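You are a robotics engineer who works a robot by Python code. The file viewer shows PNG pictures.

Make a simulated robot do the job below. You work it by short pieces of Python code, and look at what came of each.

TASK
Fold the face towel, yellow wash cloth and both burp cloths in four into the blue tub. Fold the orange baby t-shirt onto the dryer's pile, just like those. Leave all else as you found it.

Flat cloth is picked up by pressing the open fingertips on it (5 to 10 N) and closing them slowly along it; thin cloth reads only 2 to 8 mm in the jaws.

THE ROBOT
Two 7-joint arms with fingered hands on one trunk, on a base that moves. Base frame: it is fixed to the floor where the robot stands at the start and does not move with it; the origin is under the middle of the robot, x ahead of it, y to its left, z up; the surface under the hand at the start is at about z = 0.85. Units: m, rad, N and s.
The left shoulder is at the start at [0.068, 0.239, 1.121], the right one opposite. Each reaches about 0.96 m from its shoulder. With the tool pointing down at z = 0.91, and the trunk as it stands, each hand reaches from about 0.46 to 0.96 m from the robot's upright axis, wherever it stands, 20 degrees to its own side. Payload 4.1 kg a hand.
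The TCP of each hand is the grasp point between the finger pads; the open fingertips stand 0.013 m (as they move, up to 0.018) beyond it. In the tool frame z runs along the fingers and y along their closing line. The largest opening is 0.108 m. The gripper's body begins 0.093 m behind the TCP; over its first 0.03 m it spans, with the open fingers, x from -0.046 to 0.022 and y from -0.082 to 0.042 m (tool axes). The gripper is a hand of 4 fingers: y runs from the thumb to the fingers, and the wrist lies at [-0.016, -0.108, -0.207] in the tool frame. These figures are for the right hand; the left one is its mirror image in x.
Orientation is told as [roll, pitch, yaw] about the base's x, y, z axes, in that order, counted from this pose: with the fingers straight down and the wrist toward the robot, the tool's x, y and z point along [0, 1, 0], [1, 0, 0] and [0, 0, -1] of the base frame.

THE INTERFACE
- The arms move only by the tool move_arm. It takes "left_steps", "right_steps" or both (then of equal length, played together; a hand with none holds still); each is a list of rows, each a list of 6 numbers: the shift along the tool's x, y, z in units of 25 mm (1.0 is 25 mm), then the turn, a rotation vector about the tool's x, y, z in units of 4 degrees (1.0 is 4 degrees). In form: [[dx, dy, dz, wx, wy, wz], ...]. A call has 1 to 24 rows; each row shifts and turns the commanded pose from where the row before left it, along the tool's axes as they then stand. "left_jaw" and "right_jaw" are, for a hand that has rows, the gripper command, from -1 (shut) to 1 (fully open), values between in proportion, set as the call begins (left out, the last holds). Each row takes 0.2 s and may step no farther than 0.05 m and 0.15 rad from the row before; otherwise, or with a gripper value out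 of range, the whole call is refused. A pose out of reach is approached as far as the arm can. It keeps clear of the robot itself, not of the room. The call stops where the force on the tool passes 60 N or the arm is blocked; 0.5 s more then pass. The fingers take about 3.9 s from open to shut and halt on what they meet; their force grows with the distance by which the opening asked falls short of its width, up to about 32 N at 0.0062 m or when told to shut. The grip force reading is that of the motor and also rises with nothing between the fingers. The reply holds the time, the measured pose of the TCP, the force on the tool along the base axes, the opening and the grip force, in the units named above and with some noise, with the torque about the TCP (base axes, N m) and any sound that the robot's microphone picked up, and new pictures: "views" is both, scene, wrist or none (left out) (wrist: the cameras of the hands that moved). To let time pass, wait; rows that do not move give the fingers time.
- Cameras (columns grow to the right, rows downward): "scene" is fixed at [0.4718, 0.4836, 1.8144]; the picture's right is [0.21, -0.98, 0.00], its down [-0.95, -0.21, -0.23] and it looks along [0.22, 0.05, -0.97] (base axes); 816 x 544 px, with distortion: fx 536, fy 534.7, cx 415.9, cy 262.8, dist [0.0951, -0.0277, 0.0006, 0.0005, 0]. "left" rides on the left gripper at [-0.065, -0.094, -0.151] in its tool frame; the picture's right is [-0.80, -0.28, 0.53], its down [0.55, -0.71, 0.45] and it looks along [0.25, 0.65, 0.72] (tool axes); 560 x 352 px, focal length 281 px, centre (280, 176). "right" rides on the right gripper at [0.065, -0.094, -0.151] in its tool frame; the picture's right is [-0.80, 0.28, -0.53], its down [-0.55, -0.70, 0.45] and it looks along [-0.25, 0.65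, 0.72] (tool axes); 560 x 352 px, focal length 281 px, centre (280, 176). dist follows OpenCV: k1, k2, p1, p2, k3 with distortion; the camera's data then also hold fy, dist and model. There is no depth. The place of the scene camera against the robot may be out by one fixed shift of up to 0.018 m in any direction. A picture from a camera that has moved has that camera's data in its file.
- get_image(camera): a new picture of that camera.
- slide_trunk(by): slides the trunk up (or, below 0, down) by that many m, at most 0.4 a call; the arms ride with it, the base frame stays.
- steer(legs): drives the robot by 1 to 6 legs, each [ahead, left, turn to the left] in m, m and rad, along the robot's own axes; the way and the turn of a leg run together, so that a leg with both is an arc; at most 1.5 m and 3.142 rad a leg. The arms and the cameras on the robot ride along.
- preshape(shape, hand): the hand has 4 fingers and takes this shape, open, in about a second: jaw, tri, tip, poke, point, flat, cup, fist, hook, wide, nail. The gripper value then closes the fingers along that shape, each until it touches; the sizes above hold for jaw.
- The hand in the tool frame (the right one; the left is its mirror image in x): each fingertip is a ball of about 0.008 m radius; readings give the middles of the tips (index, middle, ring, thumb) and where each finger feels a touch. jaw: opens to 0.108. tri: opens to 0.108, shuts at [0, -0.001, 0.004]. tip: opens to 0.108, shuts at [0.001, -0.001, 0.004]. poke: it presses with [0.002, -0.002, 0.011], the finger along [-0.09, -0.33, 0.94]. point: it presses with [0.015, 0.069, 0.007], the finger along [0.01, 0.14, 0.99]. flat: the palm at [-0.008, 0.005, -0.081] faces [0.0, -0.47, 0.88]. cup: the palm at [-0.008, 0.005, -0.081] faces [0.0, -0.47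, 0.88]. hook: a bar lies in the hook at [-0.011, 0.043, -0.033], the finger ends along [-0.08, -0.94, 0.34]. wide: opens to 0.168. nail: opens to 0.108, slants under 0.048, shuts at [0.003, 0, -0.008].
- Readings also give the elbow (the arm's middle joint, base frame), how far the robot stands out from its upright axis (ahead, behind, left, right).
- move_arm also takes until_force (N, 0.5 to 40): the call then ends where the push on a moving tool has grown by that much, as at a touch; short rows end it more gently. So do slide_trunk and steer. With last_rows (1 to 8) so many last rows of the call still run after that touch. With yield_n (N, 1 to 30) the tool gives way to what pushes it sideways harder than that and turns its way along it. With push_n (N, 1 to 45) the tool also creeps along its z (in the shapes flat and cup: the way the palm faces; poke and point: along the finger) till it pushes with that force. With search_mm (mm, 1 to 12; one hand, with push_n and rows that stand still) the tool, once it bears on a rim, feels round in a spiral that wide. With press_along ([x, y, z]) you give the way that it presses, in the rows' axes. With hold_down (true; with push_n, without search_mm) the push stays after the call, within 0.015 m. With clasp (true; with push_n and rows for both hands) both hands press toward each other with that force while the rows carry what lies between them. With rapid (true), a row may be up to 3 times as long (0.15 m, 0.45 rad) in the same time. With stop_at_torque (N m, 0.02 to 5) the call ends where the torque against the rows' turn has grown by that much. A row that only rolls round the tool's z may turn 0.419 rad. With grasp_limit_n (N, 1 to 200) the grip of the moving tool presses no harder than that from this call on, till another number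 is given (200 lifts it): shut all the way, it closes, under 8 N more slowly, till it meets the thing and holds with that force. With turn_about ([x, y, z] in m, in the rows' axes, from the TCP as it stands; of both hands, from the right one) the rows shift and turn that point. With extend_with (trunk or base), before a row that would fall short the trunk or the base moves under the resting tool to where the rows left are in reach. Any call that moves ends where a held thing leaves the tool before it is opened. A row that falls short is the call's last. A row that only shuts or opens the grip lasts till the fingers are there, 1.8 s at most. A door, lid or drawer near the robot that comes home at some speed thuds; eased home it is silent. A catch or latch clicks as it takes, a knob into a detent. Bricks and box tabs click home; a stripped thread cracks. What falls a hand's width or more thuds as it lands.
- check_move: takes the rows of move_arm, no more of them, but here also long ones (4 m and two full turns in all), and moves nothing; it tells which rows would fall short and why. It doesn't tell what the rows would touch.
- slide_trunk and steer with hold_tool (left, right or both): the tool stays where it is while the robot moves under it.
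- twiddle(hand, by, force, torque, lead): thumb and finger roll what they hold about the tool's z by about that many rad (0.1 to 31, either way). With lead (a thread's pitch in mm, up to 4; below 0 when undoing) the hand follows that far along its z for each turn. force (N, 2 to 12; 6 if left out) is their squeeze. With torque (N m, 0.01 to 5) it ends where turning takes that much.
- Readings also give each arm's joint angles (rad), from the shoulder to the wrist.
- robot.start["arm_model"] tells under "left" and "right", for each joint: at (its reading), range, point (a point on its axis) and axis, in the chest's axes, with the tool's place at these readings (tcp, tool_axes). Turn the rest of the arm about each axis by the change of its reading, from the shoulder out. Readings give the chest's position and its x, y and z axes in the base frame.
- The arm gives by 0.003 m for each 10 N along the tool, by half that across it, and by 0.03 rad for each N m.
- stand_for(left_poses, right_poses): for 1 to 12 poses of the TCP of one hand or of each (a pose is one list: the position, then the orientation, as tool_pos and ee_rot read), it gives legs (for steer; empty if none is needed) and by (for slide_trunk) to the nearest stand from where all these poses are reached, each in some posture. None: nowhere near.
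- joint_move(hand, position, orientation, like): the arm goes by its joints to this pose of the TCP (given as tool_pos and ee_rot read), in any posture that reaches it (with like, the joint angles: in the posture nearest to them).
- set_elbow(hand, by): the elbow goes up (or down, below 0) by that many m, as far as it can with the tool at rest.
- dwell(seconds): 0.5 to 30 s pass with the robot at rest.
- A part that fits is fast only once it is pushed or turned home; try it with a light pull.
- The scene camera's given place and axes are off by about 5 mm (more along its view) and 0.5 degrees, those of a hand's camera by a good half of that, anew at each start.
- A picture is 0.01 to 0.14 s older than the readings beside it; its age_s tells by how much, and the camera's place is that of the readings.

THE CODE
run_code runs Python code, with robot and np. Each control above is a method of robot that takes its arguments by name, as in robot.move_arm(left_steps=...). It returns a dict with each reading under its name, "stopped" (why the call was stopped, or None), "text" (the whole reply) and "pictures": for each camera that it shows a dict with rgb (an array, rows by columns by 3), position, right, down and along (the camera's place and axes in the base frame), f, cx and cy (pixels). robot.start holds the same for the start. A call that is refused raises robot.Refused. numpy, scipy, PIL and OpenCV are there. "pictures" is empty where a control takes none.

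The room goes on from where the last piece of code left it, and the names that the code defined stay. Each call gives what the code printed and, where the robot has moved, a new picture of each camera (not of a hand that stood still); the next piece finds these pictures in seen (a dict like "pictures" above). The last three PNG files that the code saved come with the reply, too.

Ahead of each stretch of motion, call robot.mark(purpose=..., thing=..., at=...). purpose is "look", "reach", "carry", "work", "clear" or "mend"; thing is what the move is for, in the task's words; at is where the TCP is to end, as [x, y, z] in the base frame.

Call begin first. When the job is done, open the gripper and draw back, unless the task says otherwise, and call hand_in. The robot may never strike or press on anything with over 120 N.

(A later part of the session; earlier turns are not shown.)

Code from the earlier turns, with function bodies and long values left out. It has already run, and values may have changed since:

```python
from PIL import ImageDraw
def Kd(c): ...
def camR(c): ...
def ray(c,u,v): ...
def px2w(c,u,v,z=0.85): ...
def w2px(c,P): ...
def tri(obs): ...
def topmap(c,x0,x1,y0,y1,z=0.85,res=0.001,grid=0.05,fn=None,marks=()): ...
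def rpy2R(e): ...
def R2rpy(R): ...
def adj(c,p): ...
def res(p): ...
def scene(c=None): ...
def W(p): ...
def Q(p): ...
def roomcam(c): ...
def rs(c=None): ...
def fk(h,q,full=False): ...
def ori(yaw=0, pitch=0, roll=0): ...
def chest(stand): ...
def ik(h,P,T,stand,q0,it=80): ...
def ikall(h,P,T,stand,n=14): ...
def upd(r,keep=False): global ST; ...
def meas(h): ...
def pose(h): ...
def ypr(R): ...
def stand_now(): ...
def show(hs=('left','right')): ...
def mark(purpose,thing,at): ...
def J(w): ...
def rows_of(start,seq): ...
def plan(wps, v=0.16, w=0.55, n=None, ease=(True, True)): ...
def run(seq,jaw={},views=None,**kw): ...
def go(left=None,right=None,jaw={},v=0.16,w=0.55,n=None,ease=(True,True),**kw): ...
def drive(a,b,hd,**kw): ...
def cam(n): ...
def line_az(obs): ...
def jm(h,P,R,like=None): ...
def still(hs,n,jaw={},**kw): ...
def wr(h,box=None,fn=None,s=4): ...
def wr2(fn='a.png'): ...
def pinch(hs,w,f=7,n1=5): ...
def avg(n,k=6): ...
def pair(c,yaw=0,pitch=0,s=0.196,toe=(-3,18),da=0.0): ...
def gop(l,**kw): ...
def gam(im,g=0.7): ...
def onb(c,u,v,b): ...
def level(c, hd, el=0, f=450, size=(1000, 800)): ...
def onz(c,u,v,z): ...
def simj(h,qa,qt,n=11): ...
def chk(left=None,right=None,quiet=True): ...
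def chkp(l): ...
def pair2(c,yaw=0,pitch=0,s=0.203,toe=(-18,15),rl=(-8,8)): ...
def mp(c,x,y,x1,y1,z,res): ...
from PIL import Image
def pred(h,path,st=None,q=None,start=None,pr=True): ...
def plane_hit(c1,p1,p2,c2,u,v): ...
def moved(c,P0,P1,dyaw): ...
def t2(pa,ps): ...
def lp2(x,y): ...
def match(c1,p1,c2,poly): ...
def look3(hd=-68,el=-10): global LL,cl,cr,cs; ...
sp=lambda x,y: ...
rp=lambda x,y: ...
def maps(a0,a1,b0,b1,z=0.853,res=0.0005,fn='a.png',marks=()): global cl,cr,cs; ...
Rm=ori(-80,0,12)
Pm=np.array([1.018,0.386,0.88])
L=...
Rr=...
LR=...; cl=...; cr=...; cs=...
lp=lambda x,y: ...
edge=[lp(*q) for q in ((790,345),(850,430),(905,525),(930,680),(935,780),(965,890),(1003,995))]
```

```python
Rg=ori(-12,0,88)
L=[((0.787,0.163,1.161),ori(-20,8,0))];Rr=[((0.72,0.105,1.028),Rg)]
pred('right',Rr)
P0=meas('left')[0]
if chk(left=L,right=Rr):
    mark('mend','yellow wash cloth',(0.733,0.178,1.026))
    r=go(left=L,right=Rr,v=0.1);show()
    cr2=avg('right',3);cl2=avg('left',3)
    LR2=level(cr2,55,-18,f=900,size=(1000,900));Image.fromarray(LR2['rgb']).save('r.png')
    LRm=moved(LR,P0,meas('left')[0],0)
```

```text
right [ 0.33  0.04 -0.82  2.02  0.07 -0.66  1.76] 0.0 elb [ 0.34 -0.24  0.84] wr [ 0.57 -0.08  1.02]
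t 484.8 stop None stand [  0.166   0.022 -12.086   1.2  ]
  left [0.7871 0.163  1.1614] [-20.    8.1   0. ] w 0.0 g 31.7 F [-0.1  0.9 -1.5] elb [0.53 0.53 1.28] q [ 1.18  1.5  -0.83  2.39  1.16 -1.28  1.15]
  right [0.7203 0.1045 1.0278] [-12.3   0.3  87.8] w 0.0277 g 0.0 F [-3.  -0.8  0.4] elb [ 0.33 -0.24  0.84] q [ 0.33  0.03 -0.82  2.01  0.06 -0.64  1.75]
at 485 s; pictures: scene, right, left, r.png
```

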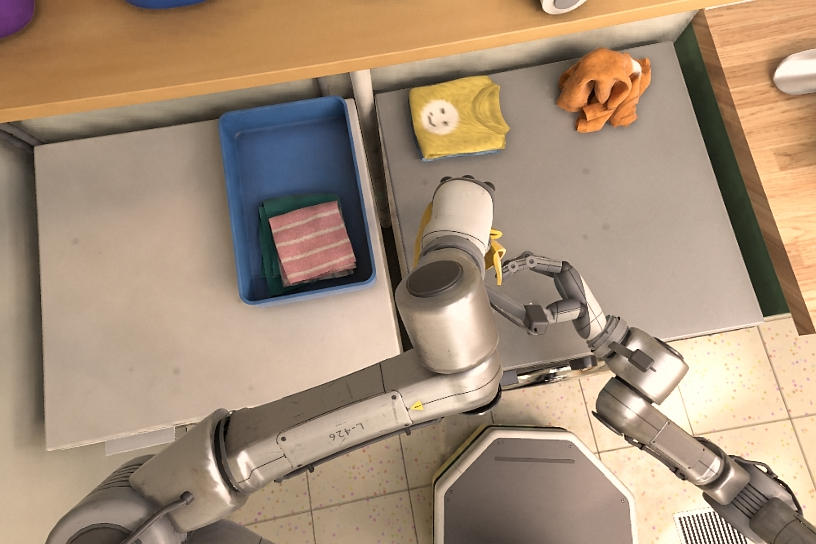

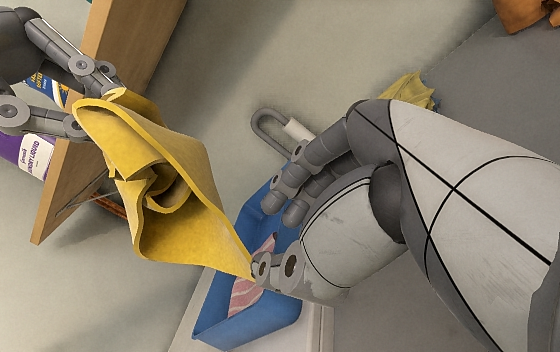

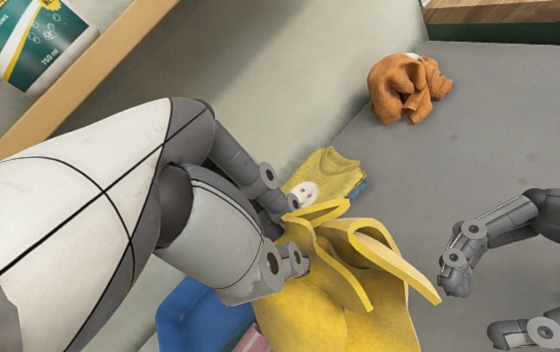

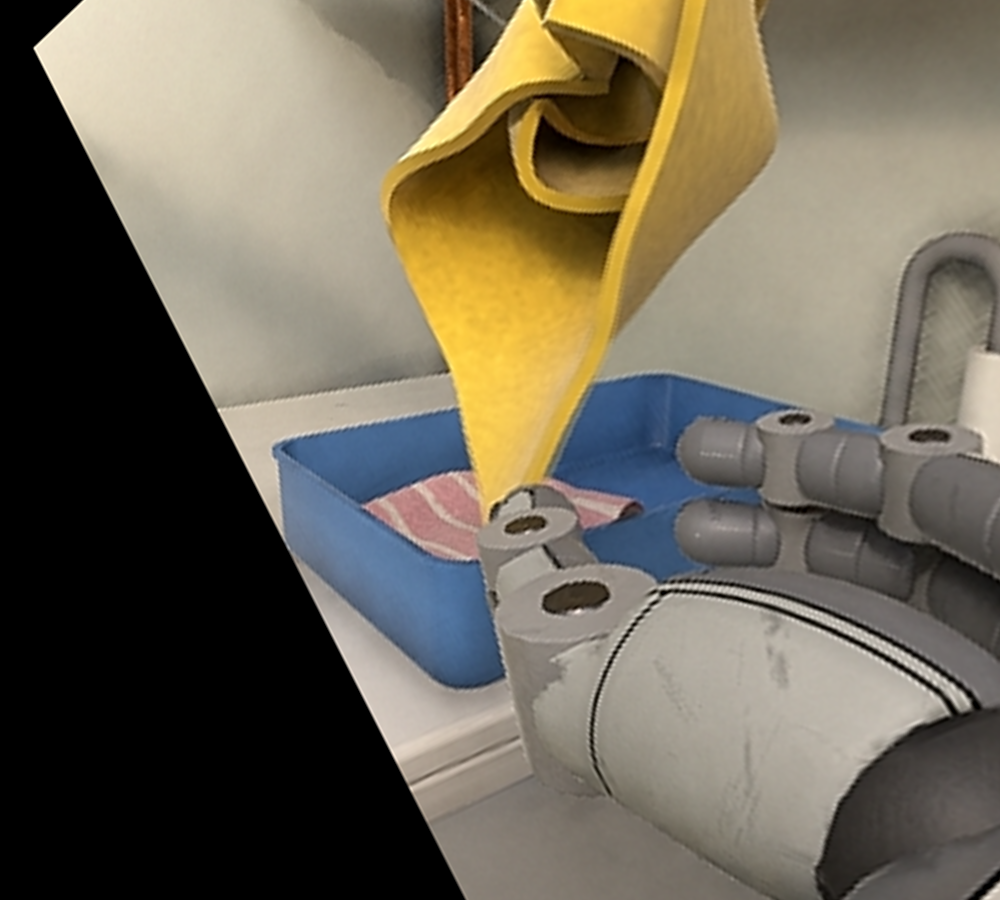

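```python
e1=[(660,150),(620,230),(600,330),(575,395),(545,460),(515,520),(495,565)]
for p in ((248,610),(245,680),(225,745),(200,805),(178,853)): print('e1',match(LRm,p,LR2,e1))
e2=[(385,205),(410,280),(450,350),(465,430),(482,510),(493,565)]
for p in ((118,500),(150,580),(175,640),(180,720),(178,790),(170,850)): print('e2',match(LRm,p,LR2,e2))
```

```text
e1 (array([0.7435, 0.1405, 1.0769]), 0.0001, array([615., 254.]))
e1 (array([0.7441, 0.1471, 1.0552]), 0.0, array([596., 341.]))
e1 (array([0.7394, 0.1525, 1.0356]), 0.0, array([566., 415.]))
e1 (array([0.7329, 0.1568, 1.0177]), 0.0, array([535., 481.]))
e1 (array([0.7268, 0.1591, 1.0041]), 0.0, array([510., 531.]))
e2 (array([0.7355, 0.2394, 1.0846]), 0.0002, array([385., 205.]))
e2 (array([0.7422, 0.2333, 1.0583]), 0.0, array([416., 290.]))
e2 (array([0.7453, 0.2189, 1.0416]), 0.0001, array([449., 348.]))
e2 (array([0.7414, 0.2044, 1.0211]), 0.0001, array([463., 422.]))
e2 (array([0.7353, 0.1881, 1.0066]), 0.0001, array([477., 485.]))
e2 (array([0.7277, 0.1716, 0.9979]), 0.0001, array([487., 537.]))
at 485 s; pictures: none, as the robot has not moved
```

```python
Rg=ori(-11,-12,92);Pg=np.array([0.740,0.176,1.026])
path=[((0.736,0.14,1.026),Rg),(Pg,Rg)]
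pred('right',path)
if chk(right=path):
    mark('mend','yellow wash cloth',Pg)
    r=go(right=path,v=0.08);a=wr('right',(130,130,350,350))
    r=still(['right'],2,jaw={'right':0});show(['right']);b=wr('right',(130,130,350,350))
    im=Image.new('RGB',(1760,880));im.paste(a,(0,0));im.paste(b,(880,0));im.save('a.png')
```

```text
right [ 0.35 -0.08 -0.8   1.95  0.12 -0.74  1.86] 0.0001 elb [ 0.35 -0.2   0.85] wr [ 0.59 -0.04  1.03]
right [ 0.35 -0.17 -0.82  1.86  0.06 -0.73  1.86] 0.0001 elb [ 0.35 -0.16  0.85] wr [ 0.59 -0.01  1.03]
t 489.5 stop None stand [  0.166   0.022 -12.086   1.201]
  right [0.7401 0.1757 1.0262] [-10.8 -12.2  92.3] w 0.0 g 31.6 F [-1.6 -3.2  1.5] elb [ 0.37 -0.21  0.86] q [ 0.45 -0.06 -0.91  1.83 -0.04 -0.66  2.12]
at 489 s; pictures: scene, right, a.png
```

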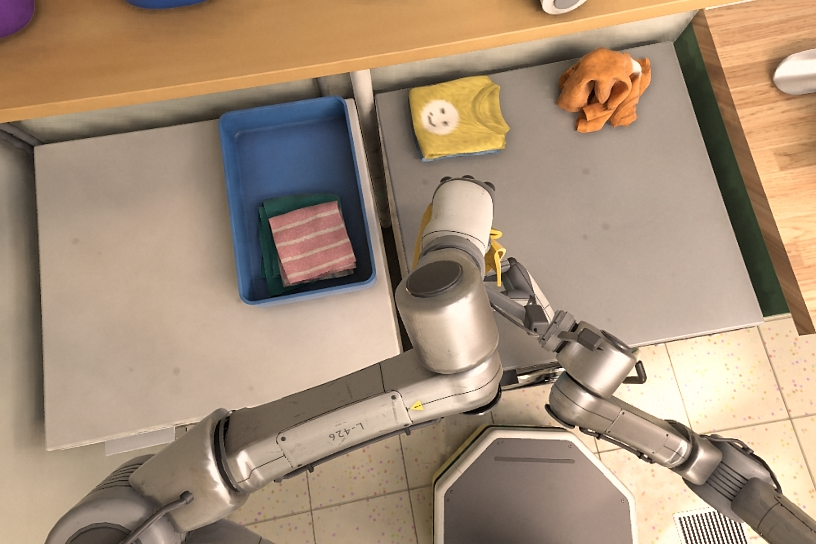

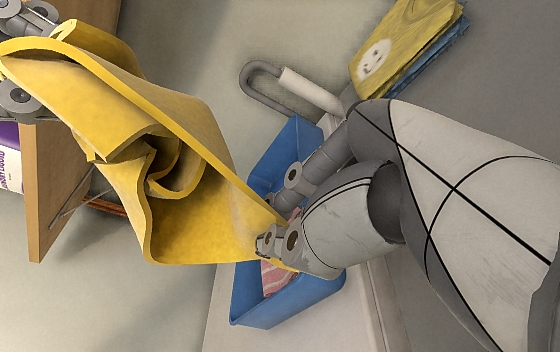

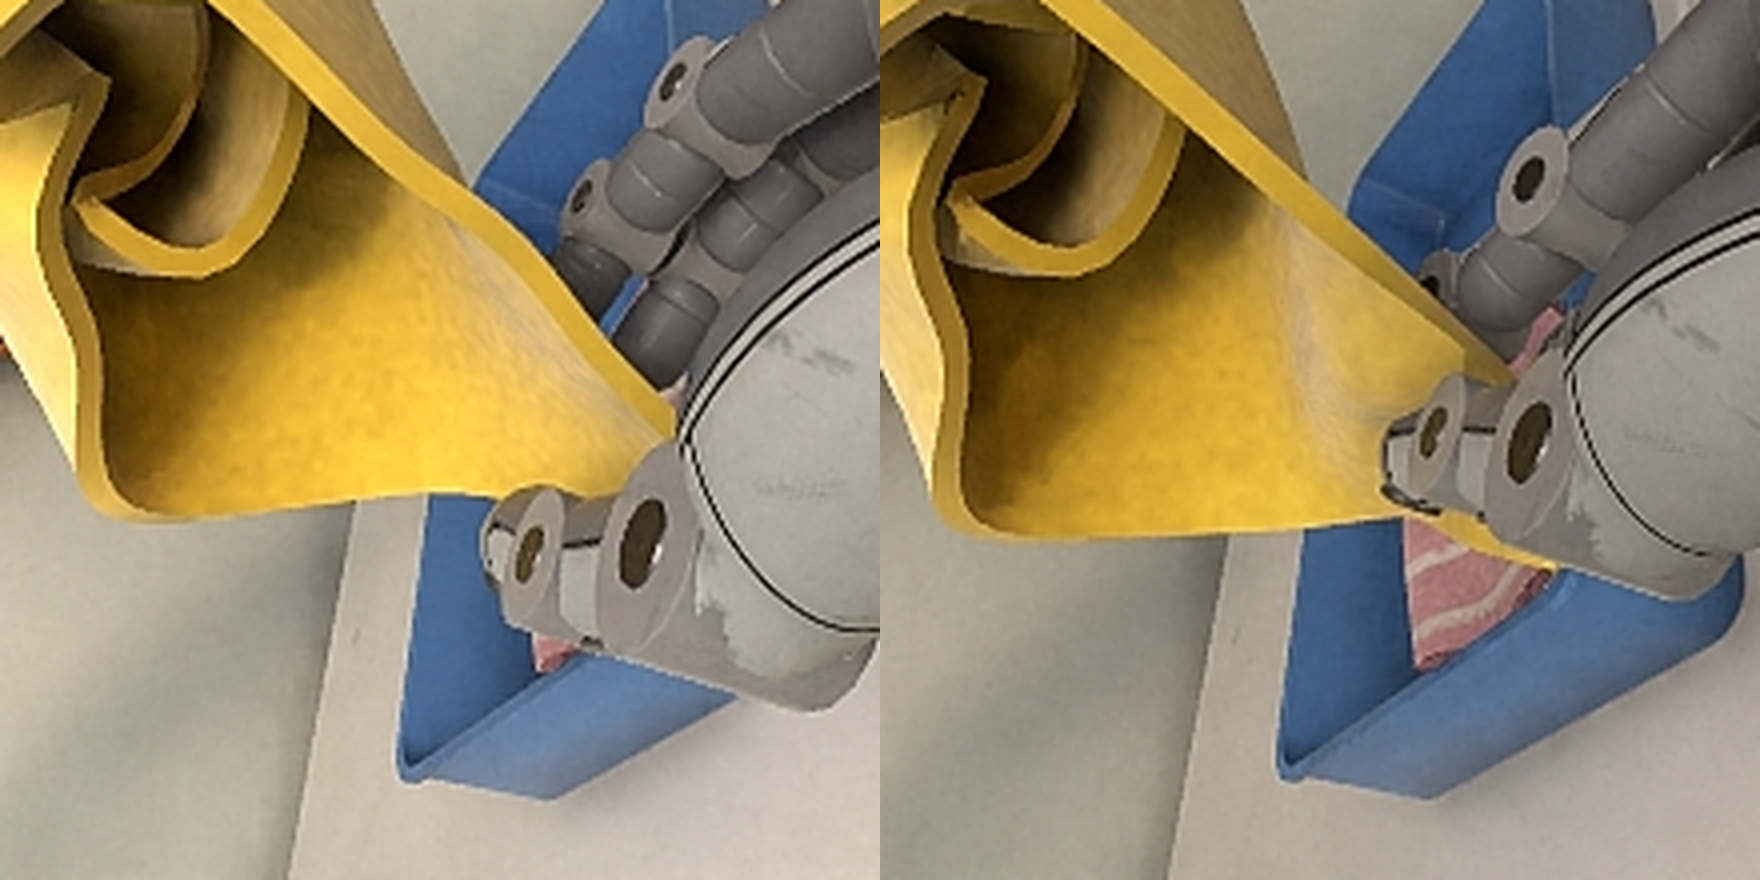

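```python
Rr=[((0.75,0.12,1.055),ori(-5,-7,70)),((0.77,0.055,1.11),ori(6,0,42)),((0.775,0.015,1.165),ori(18,4,18)),((0.775,-0.005,1.205),ori(22,5,8))]
L=[((0.787,0.18,1.155),ori(-20,6,-8)),((0.785,0.18,1.135),ori(-20,4,-20)),((0.78,0.135,1.12),ori(-19,2,-33)),((0.775,0.085,1.11),ori(-18,0,-44))]
L2=[((0.77,0.125,1.085),ori(-16,0,-52)),((0.755,0.15,1.03),ori(-14,0,-64))];R2=[((0.775,-0.015,1.215),ori(22,5,8)),((0.775,-0.02,1.225),ori(22,5,8))]
pred('left',L+L2);pred('right',Rr)
print([round(float(np.linalg.norm(np.subtract(a[0],b[0]))),3) for a,b in zip(L,Rr)])
if chk(left=L+L2,right=Rr+R2):
    mark('mend','yellow wash cloth',R2[-1][0])
    r=go(left=L,right=Rr,v=0.14,w=0.6);show()
    r=still(['left'],1,jaw={'left':0.03})
    r=go(left=L2,right=R2,v=0.1);r=upd(robot.dwell(seconds=0.8));show()
    look3(-64)
```

```text
left [ 1.1   1.58 -0.79  2.35  1.3  -1.11  1.09] 0.0 elb [0.51 0.56 1.28] wr [0.68 0.27 1.35]
left [ 1.    1.63 -0.77  2.3   1.44 -0.88  1.05] 0.0 elb [0.49 0.57 1.28] wr [0.7  0.3  1.32]
left [ 0.94  1.56 -0.78  2.29  1.46 -0.75  1.16] 0.0002 elb [0.5  0.56 1.25] wr [0.71 0.29 1.28]
left [ 0.9   1.45 -0.78  2.29  1.38 -0.66  1.33] 0.0 elb [0.53 0.55 1.22] wr [0.72 0.27 1.25]
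left [ 0.72  1.57 -0.76  2.29  1.5  -0.41  1.22] 0.0002 elb [0.48 0.58 1.23] wr [0.71 0.32 1.2 ]
left [ 0.43  1.56 -0.64  2.25  1.89 -0.19  0.81] 0.0001 elb [0.46 0.59 1.2 ] wr [0.7  0.36 1.11]
right [ 0.82  0.28 -0.94  2.02  0.39 -0.94  2.  ] 0.0 elb [ 0.48 -0.33  0.96] wr [ 0.63 -0.07  1.12]
right [ 1.24  0.55 -0.98  2.01  0.92 -1.07  1.63] 0.0 elb [ 0.54 -0.4   1.13] wr [ 0.68 -0.11  1.25]
right [ 1.51  0.63 -1.02  1.96  1.17 -1.22  1.25] 0.0 elb [ 0.55 -0.4   1.24] wr [ 0.68 -0.1   1.35]
right [ 1.62  0.66 -1.03  1.94  1.24 -1.3   1.12] 0.0001 elb [ 0.55 -0.39  1.29] wr [ 0.68 -0.09  1.4 ]
[0.122, 0.128, 0.128, 0.131]
t 493.0 stop None stand [  0.166   0.022 -12.086   1.201]
  left [0.775  0.085  1.1115] [-17.7  -0.1 -44.3] w 0.0 g 31.5 F [1.8 1.3 3.7] elb [0.52 0.55 1.23] q [ 0.9   1.48 -0.79  2.29  1.39 -0.65  1.33]
  right [ 0.7748 -0.0034  1.2039] [22.2  5.   7.8] w 0.0 g 32.2 F [-1.  -0.3 -4.4] elb [ 0.54 -0.4   1.3 ] q [ 1.66  0.67 -1.06  1.94  1.25 -1.26  1.13]
STOPPED stopped in row 7 (left hand): the held thing left the tool; the commanded pose is now the measured one
t 497.1 stop None stand [  0.166   0.022 -12.086   1.201]
  left [0.7553 0.1497 1.0309] [-13.8   0.1 -64. ] w 0.0273 g 0.1 F [1.6 1.7 0.5] elb [0.45 0.59 1.21] q [ 0.44  1.57 -0.64  2.24  1.94 -0.19  0.77]
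  right [ 0.7755 -0.0203  1.2249] [21.7  5.   7.9] w 0.0 g 31.7 F [-1.7 -0.7 -2.1] elb [ 0.54 -0.41  1.31] q [ 1.67  0.7  -1.03  1.93  1.3  -1.28  1.1 ]
at 498 s; pictures: scene, right, left, l.png, r.png, s.png
```

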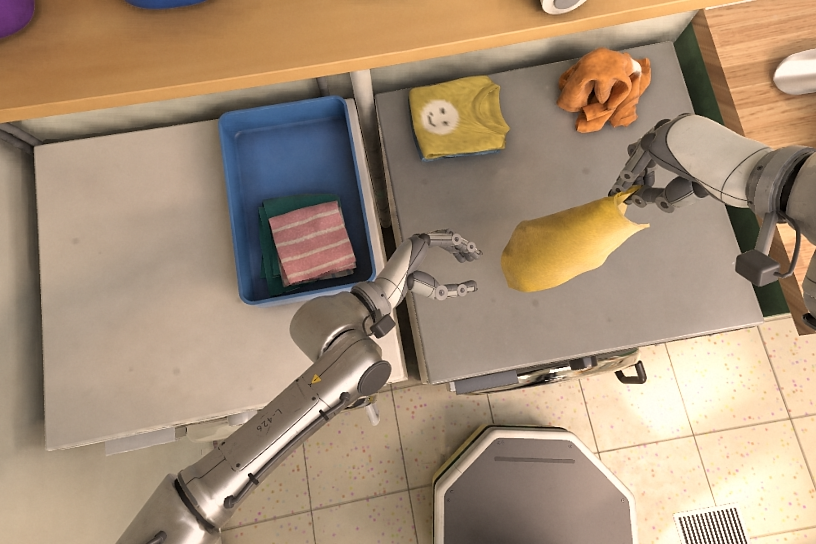

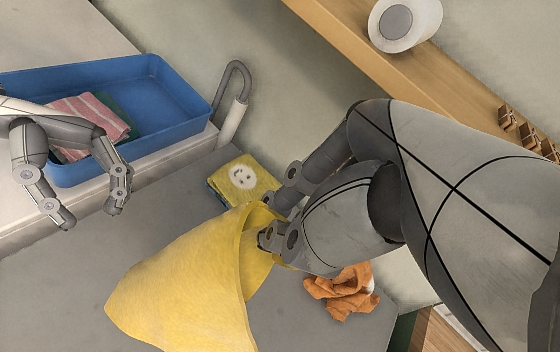

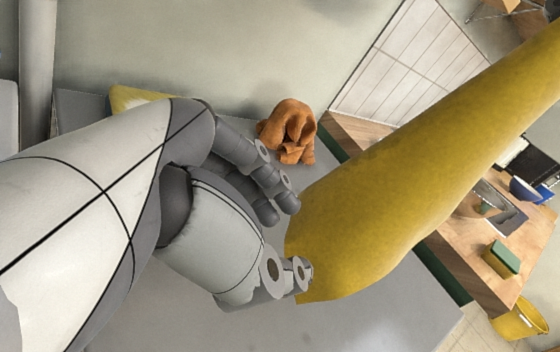

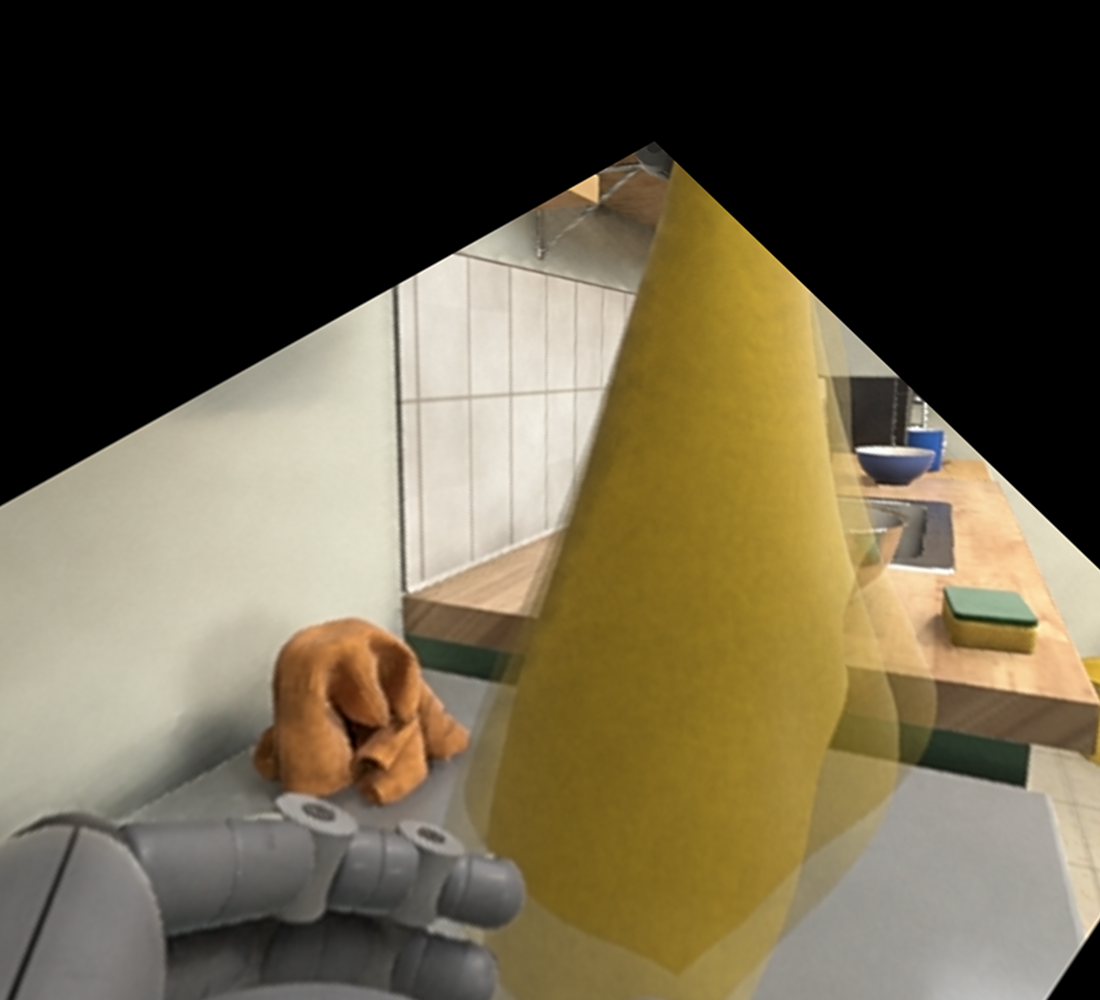

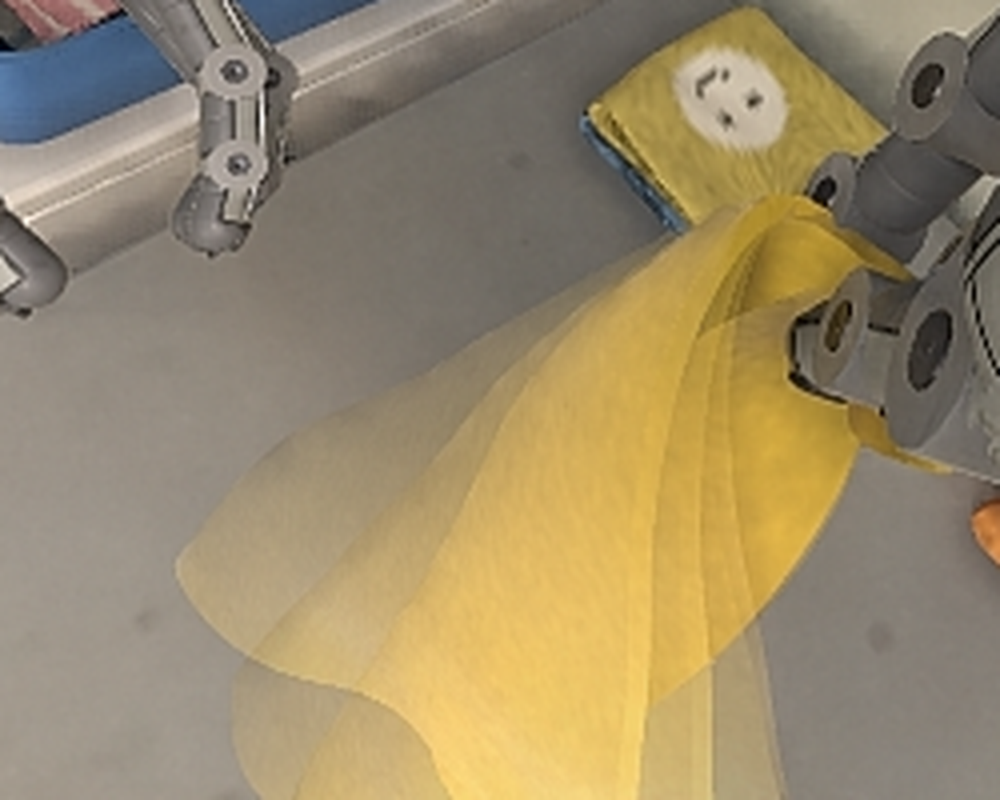

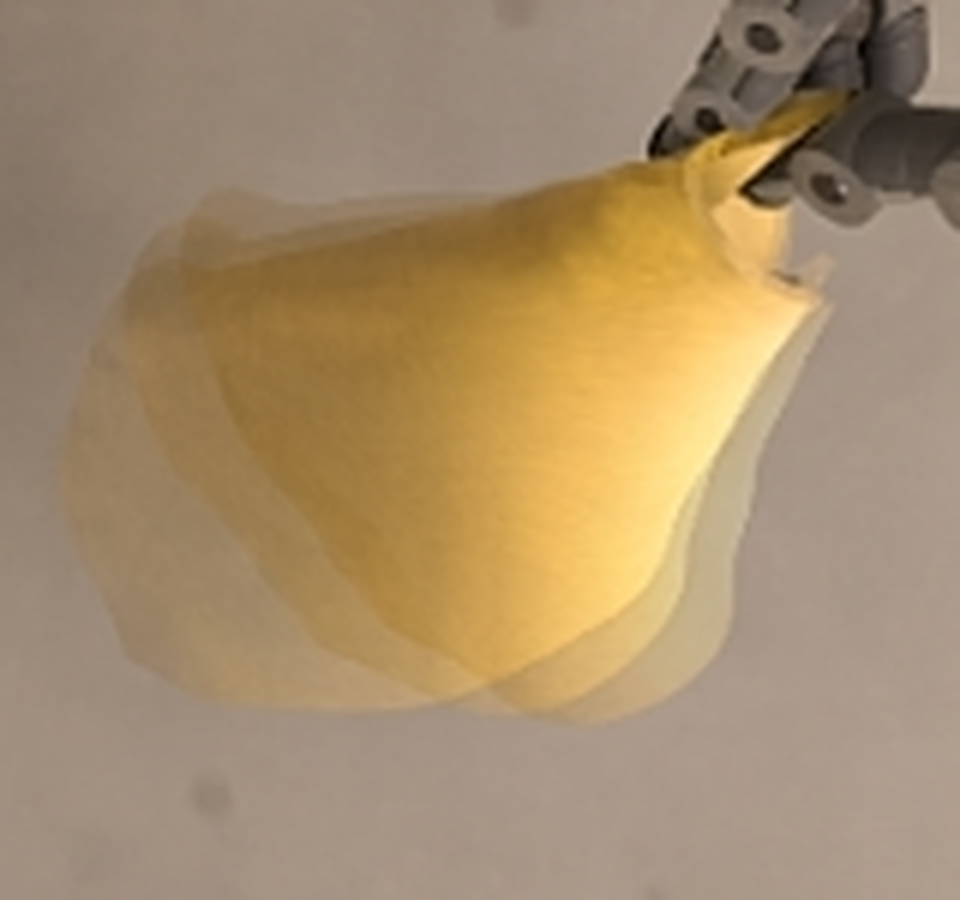

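```python
r=upd(robot.dwell(seconds=2.0));show()
cl=avg('left',2);cr=avg('right',2);cs=avg('scene',2)
Image.fromarray(cl['rgb']).resize((1120,704),Image.LANCZOS).save('l.png')
Image.fromarray(cr['rgb']).crop((60,152,360,352)).resize((1200,800),Image.LANCZOS).save('r.png')
Image.fromarray(cs['rgb']).crop((500,170,660,320)).resize((960,900),Image.LANCZOS).save('s.png')
```

```text
t 503.4 stop None stand [  0.166   0.022 -12.086   1.201]
  left [0.7553 0.1497 1.0308] [-13.8  -0.  -64. ] w 0.0273 g 0.1 F [1.8 1.6 0.5] elb [0.45 0.59 1.21] q [ 0.44  1.57 -0.64  2.24  1.94 -0.19  0.77]
  right [ 0.7756 -0.0204  1.2249] [21.7  5.   7.9] w 0.0 g 32.0 F [-1.7 -0.7 -2. ] elb [ 0.54 -0.41  1.31] q [ 1.67  0.7  -1.03  1.93  1.3  -1.28  1.1 ]
at 504 s; pictures: scene, l.png, r.png, s.png
```

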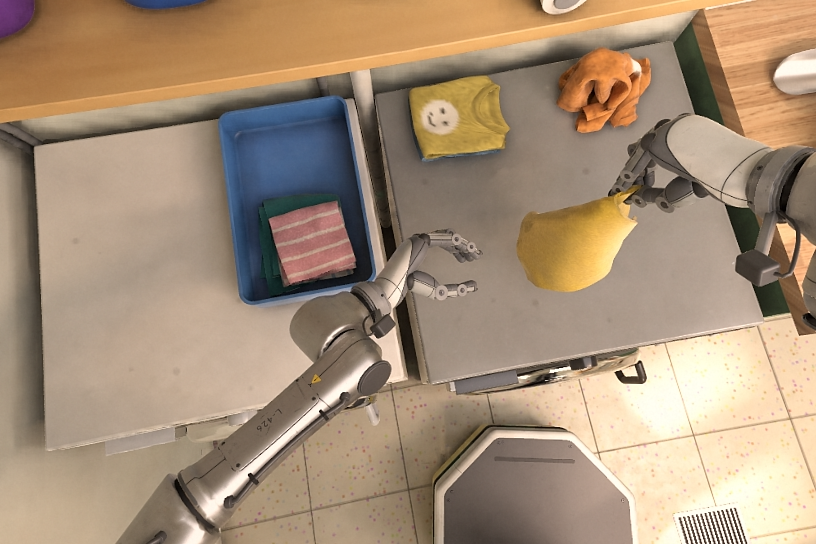

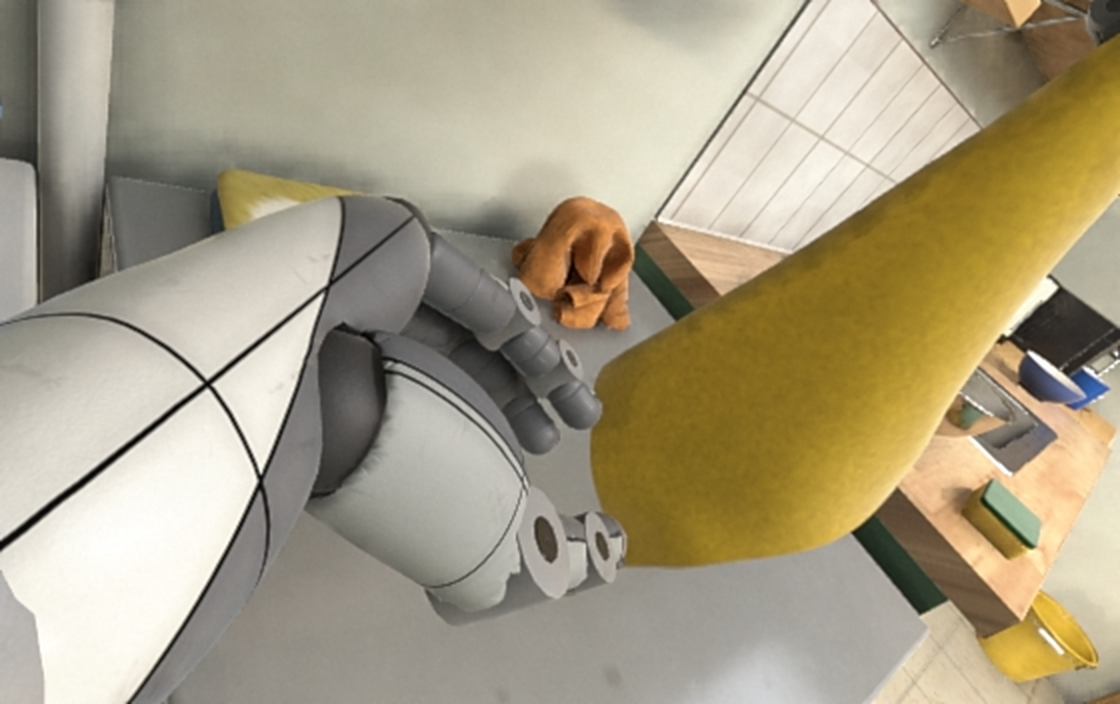

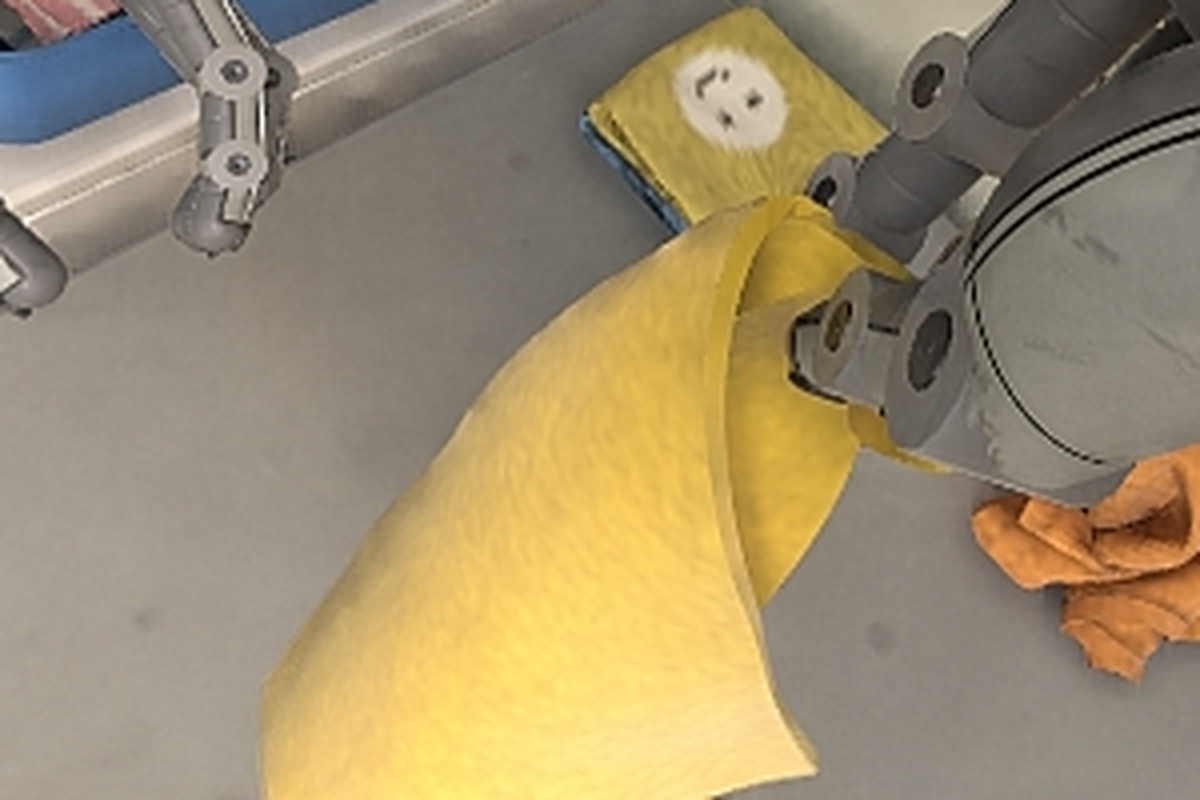

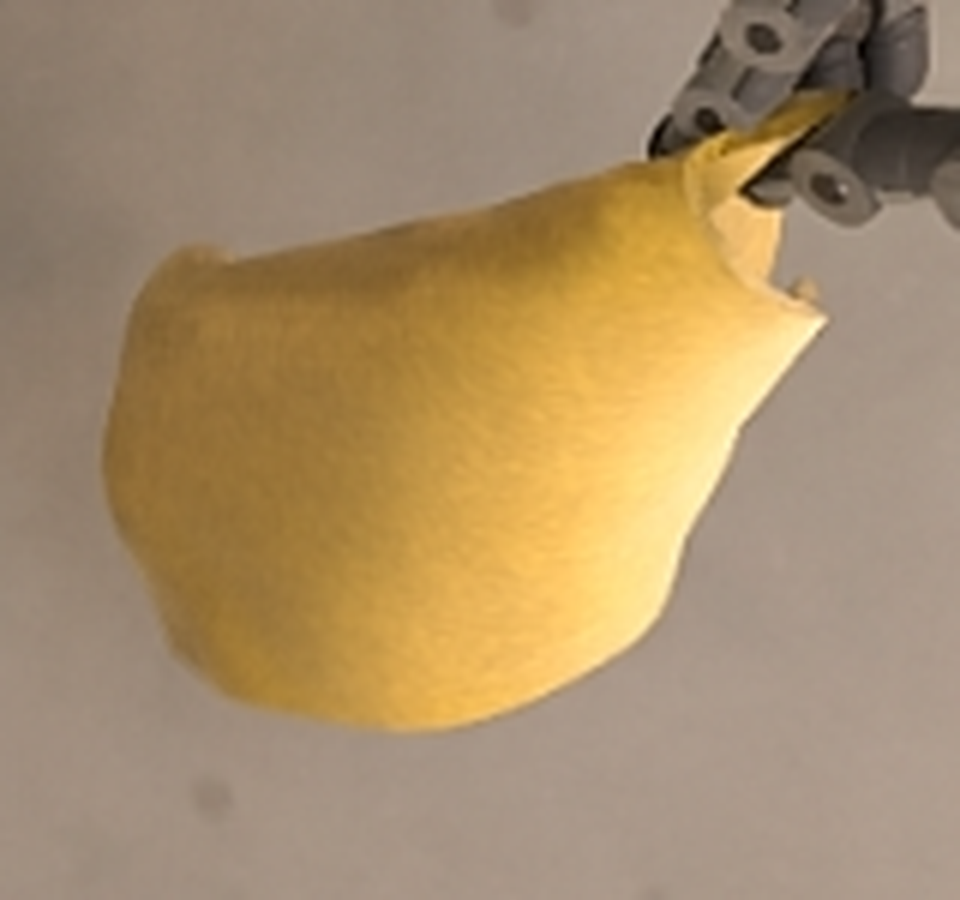

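```python
G=meas('right')[0]
A,e=tri([(cr,60+815/4,152+772/4),(cs,500+828/6,170+320/6)]);print(A,e,A-G,np.linalg.norm(A-G))
for p in ((770,778),(720,795)): print(match(cr,(60+p[0]/4,152+p[1]/4),cs,[(500+x/6,170+y/6) for x,y in ((828,320),(780,380),(740,430),(690,530),(660,620))]))
for P,y,p,ro in (((0.83,0.0,1.225),-75,-25,0),((0.82,0.0,1.225),-90,-25,0),((0.82,0.0,1.225),-100,-25,-5)):
    path=[((0.79,-0.015,1.225),ori(-15,-8,5)),((0.81,-0.01,1.225),ori(-50,-18,2)),(P,ori(y,p,ro))]
    pred('right',path);print(chk(right=path))
pred('left',[((0.73,0.16,1.04),ori(15,0,-66)),((0.70,0.13,1.045),ori(45,0,-68))])
```

```text
[ 0.7653 -0.08    1.1062] [0.0033603158079578135, 0.003360315807957648] [-0.0103 -0.0596 -0.1187] 0.13325040053249892
(array([ 0.7601, -0.0746,  1.1063]), 0.0001, array([636., 225.]))
(array([ 0.7544, -0.0704,  1.0939]), 0.0001, array([631., 232.]))
right [ 1.85  0.54 -1.15  1.69  1.41 -1.65  1.61] 0.0 elb [ 0.56 -0.33  1.35] wr [ 0.71 -0.03  1.44]
right [ 1.92  0.39 -1.18  1.35  1.59 -1.87  2.01] 0.0 elb [ 0.57 -0.26  1.37] wr [0.77 0.   1.45]
right [ 1.95  0.28 -1.17  1.07  1.7  -1.95  2.3 ] 0.0 elb [ 0.57 -0.22  1.36] wr [0.81 0.01 1.46]
True
right [ 1.85  0.54 -1.15  1.69  1.41 -1.65  1.61] 0.0 elb [ 0.56 -0.33  1.35] wr [ 0.71 -0.03  1.44]
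right [ 1.92  0.39 -1.18  1.35  1.59 -1.87  2.01] 0.0 elb [ 0.57 -0.26  1.37] wr [0.77 0.   1.45]
right [ 1.98  0.3  -1.21  1.11  1.8  -1.96  2.6 ] 0.0002 elb [ 0.57 -0.22  1.37] wr [0.8  0.01 1.46]
True
right [ 1.85  0.54 -1.15  1.69  1.41 -1.65  1.61] 0.0 elb [ 0.56 -0.33  1.35] wr [ 0.71 -0.03  1.44]
right [ 1.92  0.39 -1.18  1.35  1.59 -1.87  2.01] 0.0 elb [ 0.57 -0.26  1.37] wr [0.77 0.   1.45]
right [ 2.05  0.26 -1.33  0.95  1.97 -1.96  2.63] 0.0002 elb [ 0.56 -0.2   1.39] wr [0.82 0.01 1.46]
True
left [ 1.83  1.67 -2.23  2.46  2.81  0.69  0.2 ] 0.0453 elb [0.48 0.55 1.34] wr [0.6  0.33 1.11]
left [ 0.1   0.96 -0.09  2.46  2.81  1.64 -0.93] 0.2956 elb [0.42 0.54 0.99] wr [0.59 0.25 1.07]
at 504 s; pictures: scene
```

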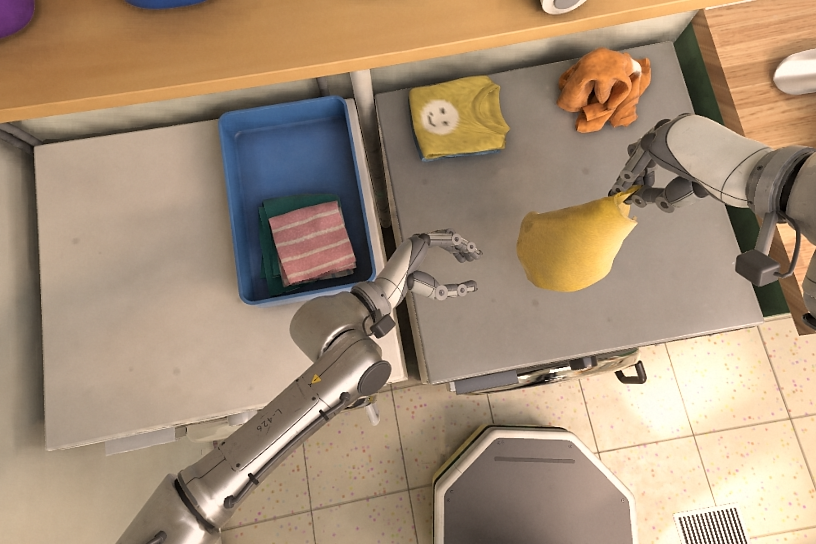

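```python
cr=cam('right');cs=cam('scene');cr_=cam('right');cs_=cam('scene')
print(np.abs(cr['rgb'].astype(float)-cr_['rgb']).max(),np.abs(cs['rgb'].astype(float)-cs_['rgb']).max())
im=Image.fromarray(cs['rgb']).crop((500,170,660,320)).resize((960,900),Image.LANCZOS);d=ImageDraw.Draw(im)
for z in np.arange(1.0,1.15,0.02):
    u,v=(w2px(cs,px2w(cr,60+815/4,152+772/4,z))[0]-[500,170])*6;d.ellipse([u-2,v-2,u+2,v+2],fill='red');d.text((u+4,v),'%.2f'%z,fill='blue')
im.save('s.png')
Image.fromarray(cr['rgb']).crop((60,152,360,352)).resize((1200,800),Image.LANCZOS).save('r.png')
```

```text
19.0 8.0
at 504 s; pictures: s.png, r.png
```

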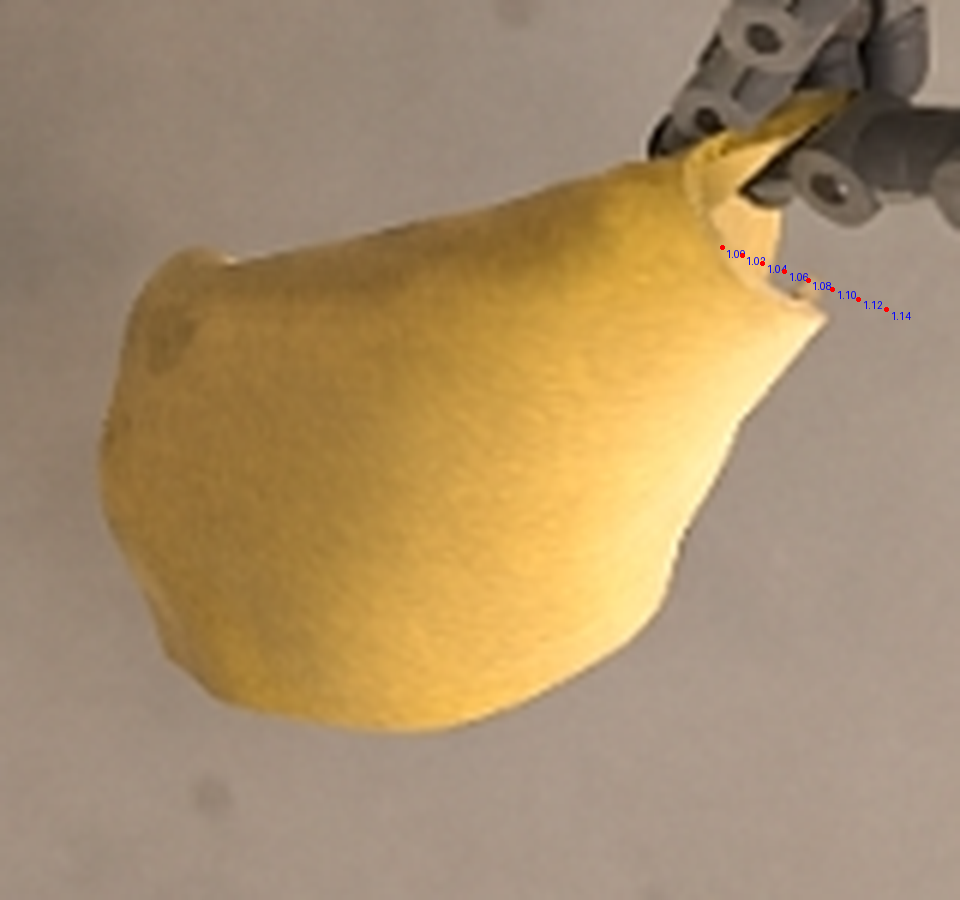

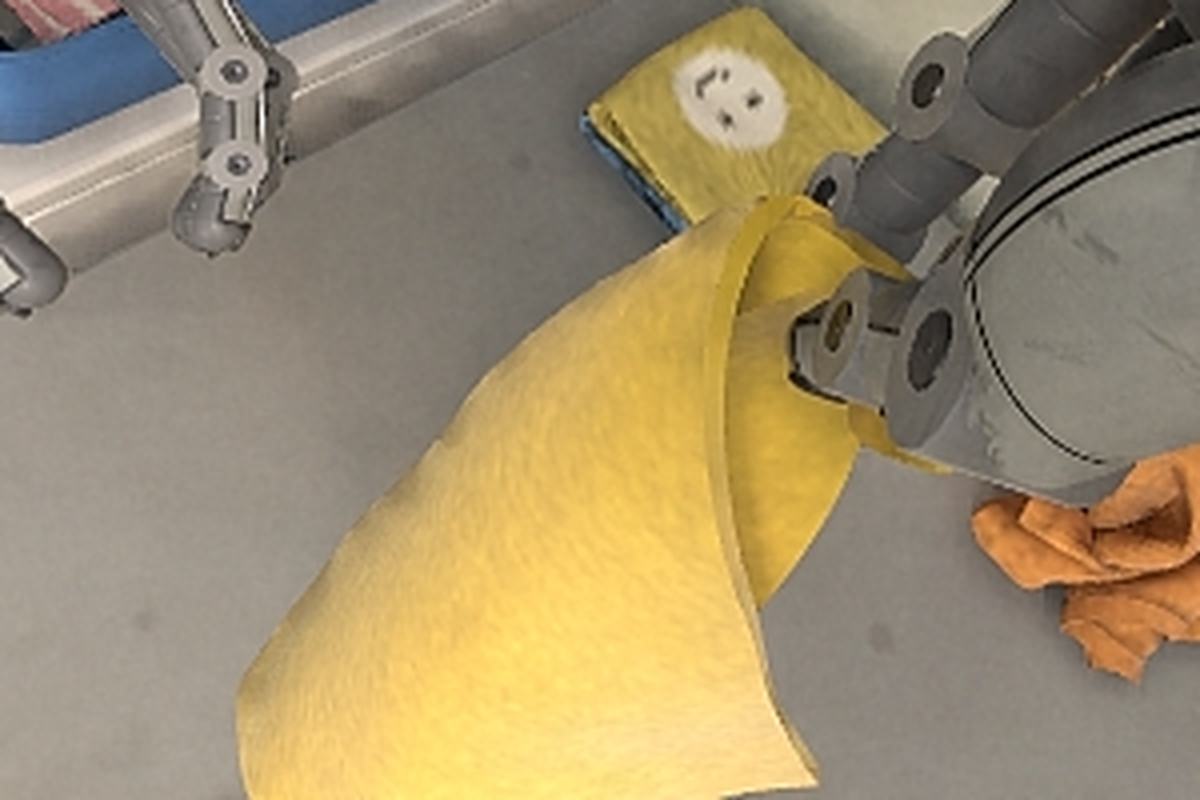

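```python
for P,y,p,ro in (((0.78,-0.10,1.215),-25,-12,-35),((0.78,-0.10,1.215),-40,-20,-30),((0.78,-0.12,1.215),-55,-22,-25),((0.78,-0.12,1.215),-10,-15,-40)):
    R=ori(y,p,ro);path=[(P,R)];print(y,p,ro,'diag',np.round(R@np.array([.707,0,.707]),2))
    pred('right',path);print(chk(right=path))
```

```text
-25 -12 -35 diag [-0.11  0.24 -0.96]
right [ 2.05  0.4  -1.51  1.41  1.6  -1.96  1.25] 0.0002 elb [ 0.55 -0.25  1.4 ] wr [0.76 0.02 1.41]
True
-40 -20 -30 diag [-0.09  0.41 -0.91]
right [ 2.09  0.37 -1.57  1.19  1.84 -1.96  1.36] 0.0002 elb [ 0.55 -0.23  1.41] wr [ 0.81 -0.01  1.43]
True
-55 -22 -25 diag [ 0.08  0.48 -0.87]
right [ 2.08  0.43 -1.59  1.16  1.97 -1.96  1.59] 0.0002 elb [ 0.54 -0.25  1.41] wr [ 0.82 -0.06  1.44]
True
-10 -15 -40 diag [-0.24  0.13 -0.96]
right [ 1.98  0.46 -1.43  1.54  1.45 -1.95  1.01] 0.0 elb [ 0.55 -0.28  1.39] wr [0.74 0.01 1.41]
True
at 504 s; pictures: scene
```

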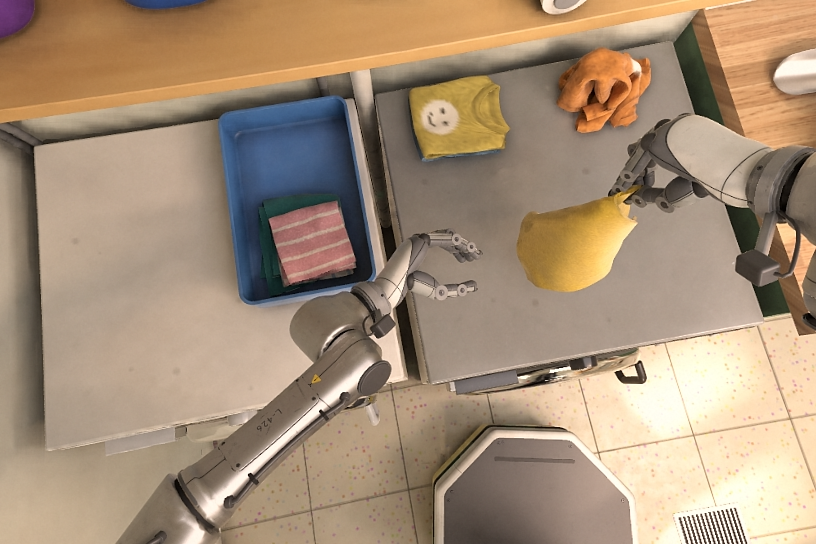

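```python
mark('mend','yellow wash cloth',(0.78,-0.10,1.225))
r=upd(robot.set_elbow(hand='left',by=-0.17))
Rr=[((0.778,-0.06,1.225),ori(0,-4,-16)),((0.78,-0.10,1.225),ori(-22,-12,-38))]
L=[((0.75,0.14,1.04),ori(-7,0,-64)),((0.745,0.125,1.05),ori(0,0,-64))]
pred('left',L)
if chk(left=L,right=Rr):
    r=go(left=L,right=Rr,v=0.1,w=0.4);r=upd(robot.dwell(seconds=1.5));show()
    cl=avg('left',2);cr=avg('right',2);cs=avg('scene',2)
    LL=level(cl,-60,-5,f=700,size=(1100,1000));Image.fromarray(LL['rgb']).save('l.png')
    Image.fromarray(cr['rgb']).resize((1120,704),Image.LANCZOS).save('r.png')
    Image.fromarray(cs['rgb']).crop((500,150,720,330)).resize((1100,900),Image.LANCZOS).save('s.png')
```

```text
left [ 0.08  1.06 -0.09  2.35  1.21 -0.7   1.27] 0.0001 elb [0.41 0.56 1.02] wr [0.67 0.34 1.12]
left [ 0.09  0.95 -0.1   2.44  0.9  -0.84  1.51] 0.0 elb [0.41 0.53 0.98] wr [0.64 0.32 1.13]
t 511.1 stop None stand [  0.166   0.022 -12.086   1.201]
  left [0.745  0.1248 1.0497] [ -0.3  -0.3 -64.2] w 0.0273 g 0.1 F [0.4 3.1 1.8] elb [0.41 0.53 0.98] q [ 0.08  0.96 -0.09  2.44  0.92 -0.83  1.51]
  right [ 0.7799 -0.0998  1.2249] [-21.8 -12.  -38. ] w 0.0 g 32.1 F [0.8 0.  1.6] elb [ 0.52 -0.22  1.45] q [ 2.22  0.38 -1.73  1.4   1.75 -1.78  1.16]
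at 512 s; pictures: scene, right, left, l.png, r.png, s.png
```

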